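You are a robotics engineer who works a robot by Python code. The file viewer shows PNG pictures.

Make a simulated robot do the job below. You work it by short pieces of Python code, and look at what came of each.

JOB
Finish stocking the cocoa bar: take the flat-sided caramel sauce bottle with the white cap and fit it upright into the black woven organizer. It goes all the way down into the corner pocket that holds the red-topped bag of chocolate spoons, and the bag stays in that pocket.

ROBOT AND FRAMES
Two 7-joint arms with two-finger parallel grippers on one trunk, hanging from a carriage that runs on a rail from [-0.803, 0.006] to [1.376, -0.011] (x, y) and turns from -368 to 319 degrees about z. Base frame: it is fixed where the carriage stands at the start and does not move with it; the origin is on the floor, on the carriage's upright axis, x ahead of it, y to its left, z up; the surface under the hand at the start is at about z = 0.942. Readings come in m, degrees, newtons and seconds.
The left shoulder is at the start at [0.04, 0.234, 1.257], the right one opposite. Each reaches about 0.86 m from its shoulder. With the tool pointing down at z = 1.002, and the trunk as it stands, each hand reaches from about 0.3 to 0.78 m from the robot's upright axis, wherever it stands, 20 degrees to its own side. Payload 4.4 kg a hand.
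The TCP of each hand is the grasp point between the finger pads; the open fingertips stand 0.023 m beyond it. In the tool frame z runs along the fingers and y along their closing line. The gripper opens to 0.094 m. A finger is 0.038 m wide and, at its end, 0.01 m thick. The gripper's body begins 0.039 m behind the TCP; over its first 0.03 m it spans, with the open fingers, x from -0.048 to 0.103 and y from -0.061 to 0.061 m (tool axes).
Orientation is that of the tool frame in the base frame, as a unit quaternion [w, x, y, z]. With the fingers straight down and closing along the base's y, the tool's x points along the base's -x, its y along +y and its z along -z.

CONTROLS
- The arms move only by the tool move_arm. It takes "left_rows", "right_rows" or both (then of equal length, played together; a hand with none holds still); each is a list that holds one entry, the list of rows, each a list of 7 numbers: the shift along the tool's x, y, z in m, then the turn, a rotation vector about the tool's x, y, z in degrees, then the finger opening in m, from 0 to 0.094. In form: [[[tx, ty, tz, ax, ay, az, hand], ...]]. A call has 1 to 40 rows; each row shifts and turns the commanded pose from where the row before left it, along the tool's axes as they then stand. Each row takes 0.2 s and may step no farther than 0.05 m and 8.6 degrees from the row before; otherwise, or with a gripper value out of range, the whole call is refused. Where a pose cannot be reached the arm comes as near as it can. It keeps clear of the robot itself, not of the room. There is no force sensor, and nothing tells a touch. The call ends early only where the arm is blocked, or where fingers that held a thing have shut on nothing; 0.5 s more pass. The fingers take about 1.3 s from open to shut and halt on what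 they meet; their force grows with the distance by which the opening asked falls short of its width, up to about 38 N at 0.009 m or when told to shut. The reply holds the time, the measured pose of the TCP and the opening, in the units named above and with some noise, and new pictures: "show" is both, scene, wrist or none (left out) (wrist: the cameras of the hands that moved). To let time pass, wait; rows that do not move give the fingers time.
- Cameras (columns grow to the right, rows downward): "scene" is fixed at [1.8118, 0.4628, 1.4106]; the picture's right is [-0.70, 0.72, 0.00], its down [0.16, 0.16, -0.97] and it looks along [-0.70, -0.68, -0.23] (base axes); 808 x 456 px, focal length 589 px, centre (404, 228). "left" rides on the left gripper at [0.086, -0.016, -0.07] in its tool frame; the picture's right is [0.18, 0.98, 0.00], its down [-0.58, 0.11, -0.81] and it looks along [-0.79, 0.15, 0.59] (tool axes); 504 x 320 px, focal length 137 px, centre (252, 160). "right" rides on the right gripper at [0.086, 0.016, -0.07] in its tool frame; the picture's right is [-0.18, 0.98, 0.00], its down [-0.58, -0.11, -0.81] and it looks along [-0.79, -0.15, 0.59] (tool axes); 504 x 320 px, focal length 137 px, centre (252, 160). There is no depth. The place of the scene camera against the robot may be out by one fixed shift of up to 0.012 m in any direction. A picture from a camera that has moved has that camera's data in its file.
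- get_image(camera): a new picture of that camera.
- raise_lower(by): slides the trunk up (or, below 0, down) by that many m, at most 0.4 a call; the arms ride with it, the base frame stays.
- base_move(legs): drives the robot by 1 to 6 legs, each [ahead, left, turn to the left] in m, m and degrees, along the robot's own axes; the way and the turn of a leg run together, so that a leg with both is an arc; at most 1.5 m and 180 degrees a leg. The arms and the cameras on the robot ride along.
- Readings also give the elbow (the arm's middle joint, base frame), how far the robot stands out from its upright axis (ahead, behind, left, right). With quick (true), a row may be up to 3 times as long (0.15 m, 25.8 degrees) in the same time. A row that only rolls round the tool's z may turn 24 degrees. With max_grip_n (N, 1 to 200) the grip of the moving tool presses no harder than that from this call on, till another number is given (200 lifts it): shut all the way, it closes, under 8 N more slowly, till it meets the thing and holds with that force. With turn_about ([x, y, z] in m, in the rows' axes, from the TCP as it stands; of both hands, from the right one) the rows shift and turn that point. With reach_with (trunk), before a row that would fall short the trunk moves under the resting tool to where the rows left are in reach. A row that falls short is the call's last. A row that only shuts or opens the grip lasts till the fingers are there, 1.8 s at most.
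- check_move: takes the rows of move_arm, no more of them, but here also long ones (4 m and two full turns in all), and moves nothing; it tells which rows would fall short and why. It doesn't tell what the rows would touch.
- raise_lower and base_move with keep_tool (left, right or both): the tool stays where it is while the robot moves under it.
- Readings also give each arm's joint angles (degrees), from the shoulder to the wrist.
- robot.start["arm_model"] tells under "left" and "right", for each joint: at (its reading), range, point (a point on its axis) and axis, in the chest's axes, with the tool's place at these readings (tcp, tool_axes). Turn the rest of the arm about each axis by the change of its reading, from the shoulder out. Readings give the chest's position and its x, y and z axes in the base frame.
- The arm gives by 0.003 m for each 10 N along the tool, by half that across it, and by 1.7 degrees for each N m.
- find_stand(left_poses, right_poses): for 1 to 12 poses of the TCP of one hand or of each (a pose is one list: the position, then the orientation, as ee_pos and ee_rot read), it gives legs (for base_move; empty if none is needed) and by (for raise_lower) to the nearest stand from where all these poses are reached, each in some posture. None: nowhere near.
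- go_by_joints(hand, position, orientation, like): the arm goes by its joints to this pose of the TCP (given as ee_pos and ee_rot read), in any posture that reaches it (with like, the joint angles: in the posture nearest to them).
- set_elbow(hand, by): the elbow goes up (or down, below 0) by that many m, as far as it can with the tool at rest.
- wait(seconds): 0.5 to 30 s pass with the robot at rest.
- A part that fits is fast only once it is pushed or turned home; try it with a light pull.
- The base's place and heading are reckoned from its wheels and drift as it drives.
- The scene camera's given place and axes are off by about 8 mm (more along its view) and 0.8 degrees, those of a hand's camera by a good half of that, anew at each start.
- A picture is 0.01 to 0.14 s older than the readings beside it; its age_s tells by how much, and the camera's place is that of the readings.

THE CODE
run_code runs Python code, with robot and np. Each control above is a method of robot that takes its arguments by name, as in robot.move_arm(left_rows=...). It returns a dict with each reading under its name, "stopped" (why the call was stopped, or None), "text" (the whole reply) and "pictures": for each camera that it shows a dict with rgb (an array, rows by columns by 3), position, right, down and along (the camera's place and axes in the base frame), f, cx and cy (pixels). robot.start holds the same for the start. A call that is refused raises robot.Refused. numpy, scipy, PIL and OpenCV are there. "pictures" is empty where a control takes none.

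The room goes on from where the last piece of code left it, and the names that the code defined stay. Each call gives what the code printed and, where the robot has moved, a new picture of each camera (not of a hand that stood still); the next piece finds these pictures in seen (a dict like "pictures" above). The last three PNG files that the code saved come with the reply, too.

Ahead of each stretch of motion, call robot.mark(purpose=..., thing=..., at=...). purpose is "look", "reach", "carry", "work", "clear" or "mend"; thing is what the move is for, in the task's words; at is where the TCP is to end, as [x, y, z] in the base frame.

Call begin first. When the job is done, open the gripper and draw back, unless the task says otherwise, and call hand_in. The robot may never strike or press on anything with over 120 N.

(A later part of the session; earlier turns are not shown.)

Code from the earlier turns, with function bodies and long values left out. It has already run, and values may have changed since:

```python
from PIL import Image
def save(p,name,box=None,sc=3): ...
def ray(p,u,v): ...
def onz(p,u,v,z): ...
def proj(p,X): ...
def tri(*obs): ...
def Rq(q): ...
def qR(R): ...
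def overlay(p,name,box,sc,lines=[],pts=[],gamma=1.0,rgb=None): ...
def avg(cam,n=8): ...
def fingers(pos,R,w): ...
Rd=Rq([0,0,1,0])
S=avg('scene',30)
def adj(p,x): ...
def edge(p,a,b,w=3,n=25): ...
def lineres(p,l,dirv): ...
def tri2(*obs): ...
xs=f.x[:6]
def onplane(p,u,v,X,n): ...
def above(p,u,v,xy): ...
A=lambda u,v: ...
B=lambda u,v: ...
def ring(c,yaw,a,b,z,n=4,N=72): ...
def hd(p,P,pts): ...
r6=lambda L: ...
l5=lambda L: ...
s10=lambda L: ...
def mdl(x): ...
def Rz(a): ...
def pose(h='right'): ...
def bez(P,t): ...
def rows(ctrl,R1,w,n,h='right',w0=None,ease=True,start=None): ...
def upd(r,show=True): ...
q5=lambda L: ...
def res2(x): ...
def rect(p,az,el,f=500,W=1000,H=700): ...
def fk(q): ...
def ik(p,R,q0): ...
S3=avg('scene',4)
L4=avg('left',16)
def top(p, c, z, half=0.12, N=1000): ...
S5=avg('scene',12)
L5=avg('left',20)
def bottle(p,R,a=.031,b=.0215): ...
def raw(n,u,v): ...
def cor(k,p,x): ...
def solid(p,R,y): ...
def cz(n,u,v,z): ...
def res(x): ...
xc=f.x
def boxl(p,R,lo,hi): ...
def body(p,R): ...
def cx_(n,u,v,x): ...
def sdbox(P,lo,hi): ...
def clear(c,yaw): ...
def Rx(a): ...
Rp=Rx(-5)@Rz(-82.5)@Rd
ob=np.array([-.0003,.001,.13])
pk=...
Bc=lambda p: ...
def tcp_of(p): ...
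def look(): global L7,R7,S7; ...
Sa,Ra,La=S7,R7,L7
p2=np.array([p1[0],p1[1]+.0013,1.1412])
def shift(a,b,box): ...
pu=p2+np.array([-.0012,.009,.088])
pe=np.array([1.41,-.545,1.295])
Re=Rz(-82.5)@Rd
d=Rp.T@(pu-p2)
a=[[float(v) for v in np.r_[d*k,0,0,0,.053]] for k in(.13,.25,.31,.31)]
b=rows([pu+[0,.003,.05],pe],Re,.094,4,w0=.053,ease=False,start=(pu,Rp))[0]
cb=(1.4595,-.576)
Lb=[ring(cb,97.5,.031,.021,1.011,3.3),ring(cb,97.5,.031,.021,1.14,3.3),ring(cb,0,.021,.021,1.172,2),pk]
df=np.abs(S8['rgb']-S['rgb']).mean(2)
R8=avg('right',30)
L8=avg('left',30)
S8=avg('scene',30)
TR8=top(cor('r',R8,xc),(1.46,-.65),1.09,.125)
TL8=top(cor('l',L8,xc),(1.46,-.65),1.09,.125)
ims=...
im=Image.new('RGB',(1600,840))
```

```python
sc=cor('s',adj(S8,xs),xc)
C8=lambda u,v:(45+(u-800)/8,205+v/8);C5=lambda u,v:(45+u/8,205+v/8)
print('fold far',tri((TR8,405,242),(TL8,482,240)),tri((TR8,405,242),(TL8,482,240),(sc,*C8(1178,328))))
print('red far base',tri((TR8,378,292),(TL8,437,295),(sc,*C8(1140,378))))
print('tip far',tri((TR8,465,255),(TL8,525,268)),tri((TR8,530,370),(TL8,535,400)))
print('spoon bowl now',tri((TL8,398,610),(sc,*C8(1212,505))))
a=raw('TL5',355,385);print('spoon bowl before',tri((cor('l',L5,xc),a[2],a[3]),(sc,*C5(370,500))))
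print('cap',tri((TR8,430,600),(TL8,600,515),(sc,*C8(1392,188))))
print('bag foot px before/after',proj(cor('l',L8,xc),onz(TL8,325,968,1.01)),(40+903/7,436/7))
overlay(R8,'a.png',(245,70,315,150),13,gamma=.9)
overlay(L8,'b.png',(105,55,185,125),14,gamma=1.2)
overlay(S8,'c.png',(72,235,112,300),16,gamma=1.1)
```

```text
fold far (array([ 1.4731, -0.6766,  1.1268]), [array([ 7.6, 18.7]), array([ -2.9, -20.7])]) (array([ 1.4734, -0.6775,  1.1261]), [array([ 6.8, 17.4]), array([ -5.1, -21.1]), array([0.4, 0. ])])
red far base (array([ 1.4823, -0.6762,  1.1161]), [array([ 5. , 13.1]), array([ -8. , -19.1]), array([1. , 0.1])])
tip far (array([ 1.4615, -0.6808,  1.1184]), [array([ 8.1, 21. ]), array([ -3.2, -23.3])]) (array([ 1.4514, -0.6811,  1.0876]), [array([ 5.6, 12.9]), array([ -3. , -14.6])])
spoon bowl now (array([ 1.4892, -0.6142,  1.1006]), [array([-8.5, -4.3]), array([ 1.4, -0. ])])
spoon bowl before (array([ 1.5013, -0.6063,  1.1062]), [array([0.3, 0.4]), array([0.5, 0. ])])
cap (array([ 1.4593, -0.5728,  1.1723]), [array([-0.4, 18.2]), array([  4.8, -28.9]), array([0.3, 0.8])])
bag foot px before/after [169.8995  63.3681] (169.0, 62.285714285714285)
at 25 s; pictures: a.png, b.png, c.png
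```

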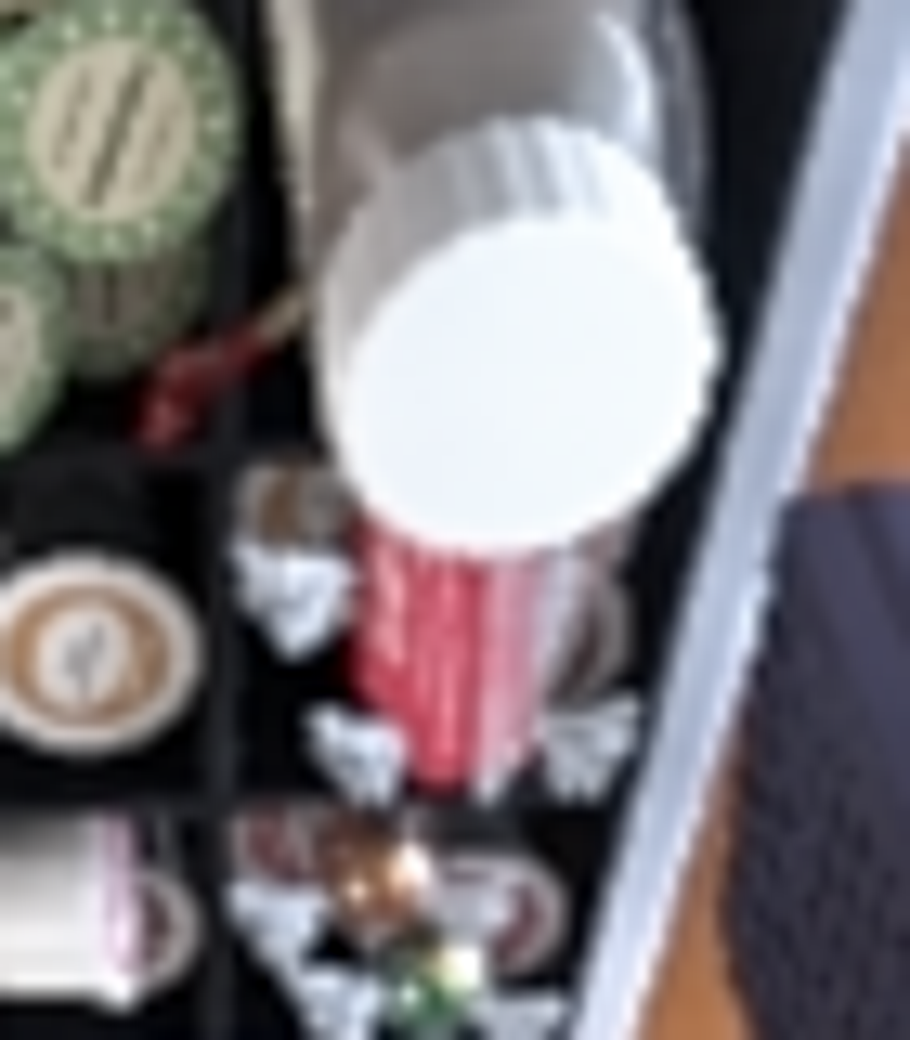

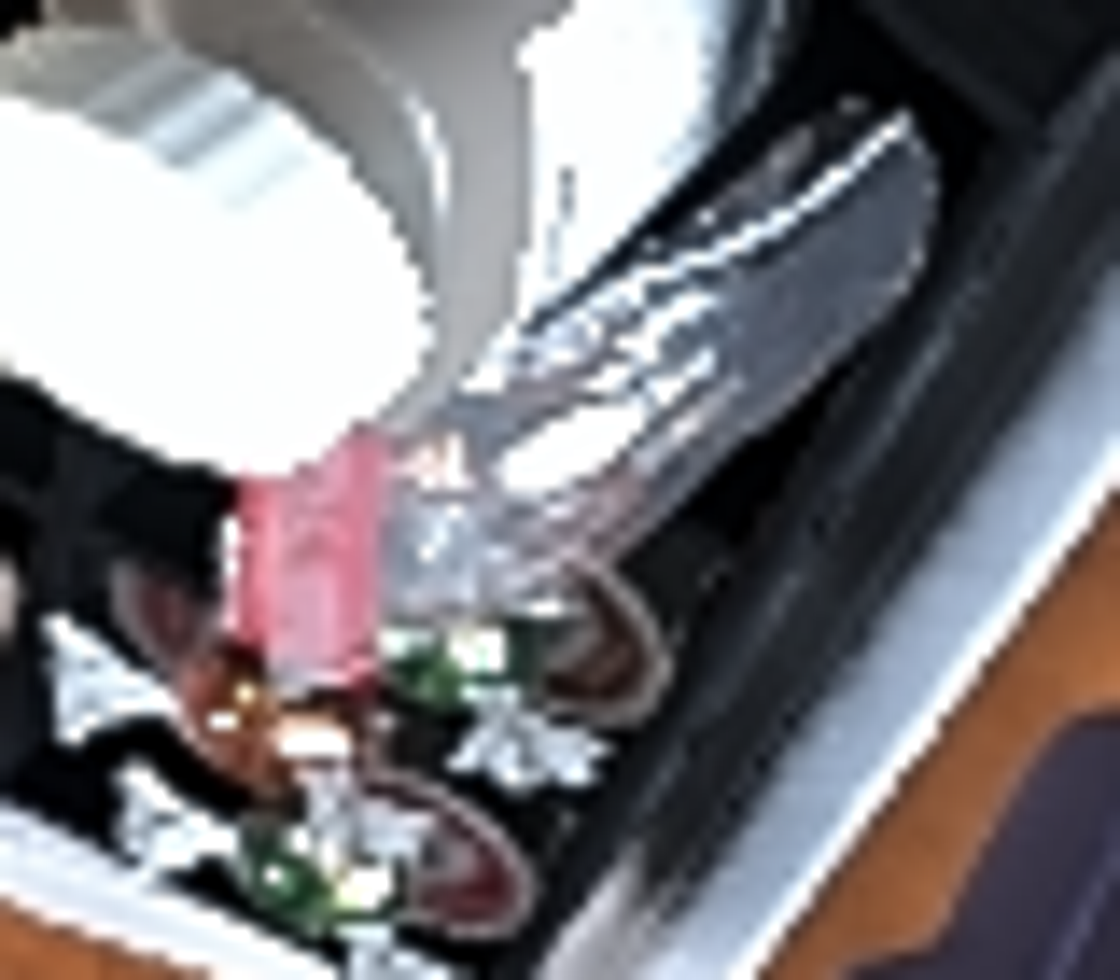

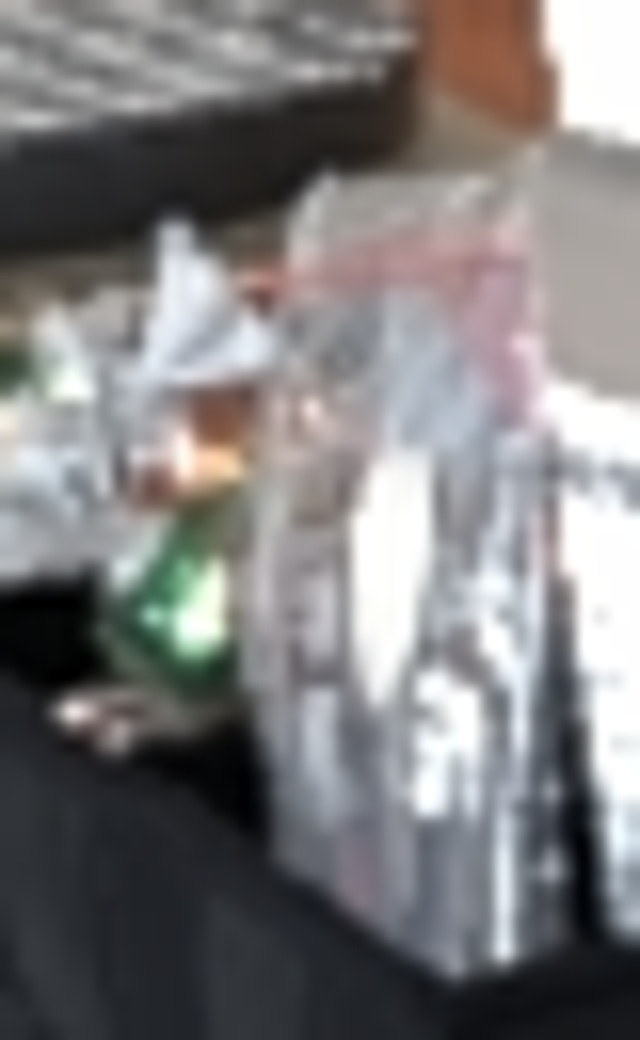

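```python
ims=[Image.fromarray(np.asarray(p['rgb']).astype('uint8')).crop((160,228,230,272)).resize((700,440),Image.LANCZOS) for p in(S,S3,S5,S8)]
im=Image.new('RGB',(1400,880))
for i,k in enumerate(ims): im.paste(k,(700*(i%2),440*(i//2)))
im.save('a.png')
ims=[Image.fromarray((255*(top(cor(k,p,xc),(1.38,-.665),1.075,.17,700)['rgb']/255)**.7).astype('uint8')) for k,p in(('l',L4),('r',R8))]
im=Image.new('RGB',(1400,700));im.paste(ims[0],(0,0));im.paste(ims[1],(700,0));im.save('b.png')
lc=cor('l',L8,xc)
e1=edge(S8,(122.9,264),(125,288),w=2,n=14);e2=edge(L8,(40+730/7,402/7),(40+795/7,352/7),w=2,n=10)
n1=np.cross(ray(sc,*e1[0])[1],ray(sc,*e1[1])[1]);n2=np.cross(ray(lc,*e2[0])[1],ray(lc,*e2[1])[1])
print('label edge lean deg',[np.degrees(np.arcsin(n[2]/np.linalg.norm(n))) for n in(n1,n2)])
print('foot when set down',np.array([1.4585,-.5640,1.1434])+Rp@ob,'cap now',tri((TR8,430,600),(TL8,600,515),(sc,*C8(1392,188)))[0])
```

```text
label edge lean deg [np.float64(0.22659565634302434), np.float64(-0.3806342216478607)]
foot when set down [ 1.4595 -0.5755  1.0139] cap now [ 1.4593 -0.5728  1.1723]
at 25 s; pictures: a.png, b.png
```

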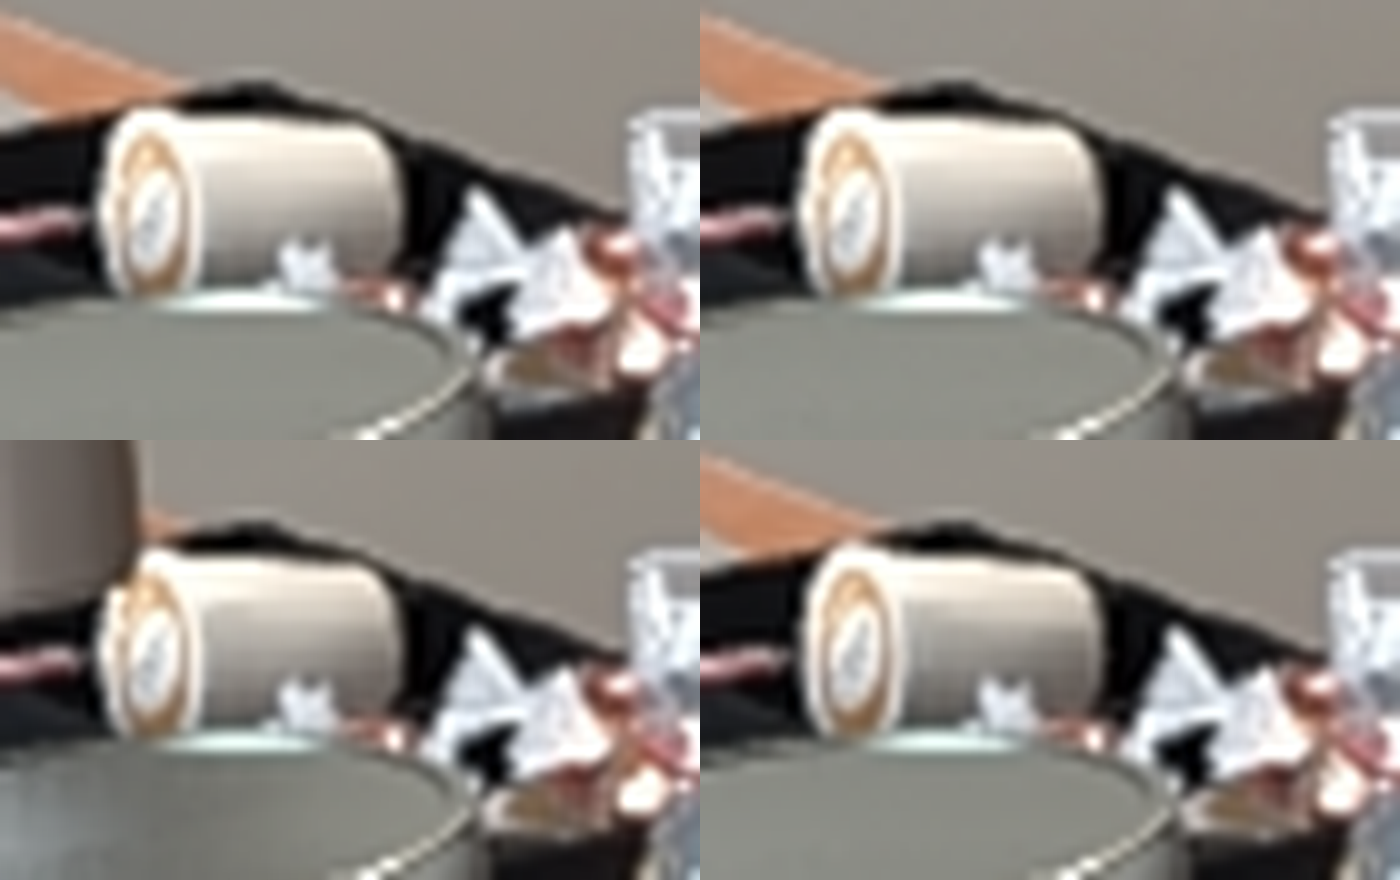

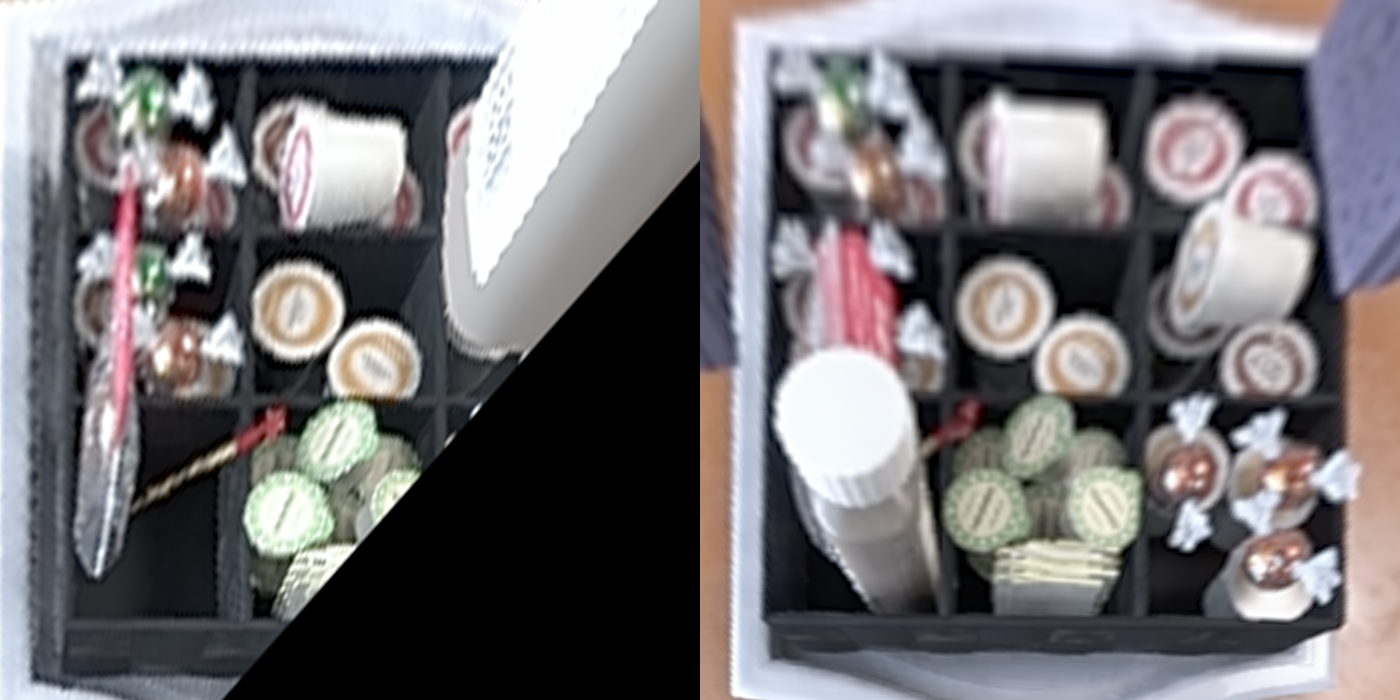

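Request:
hand_in()

```text
Handed in.
```

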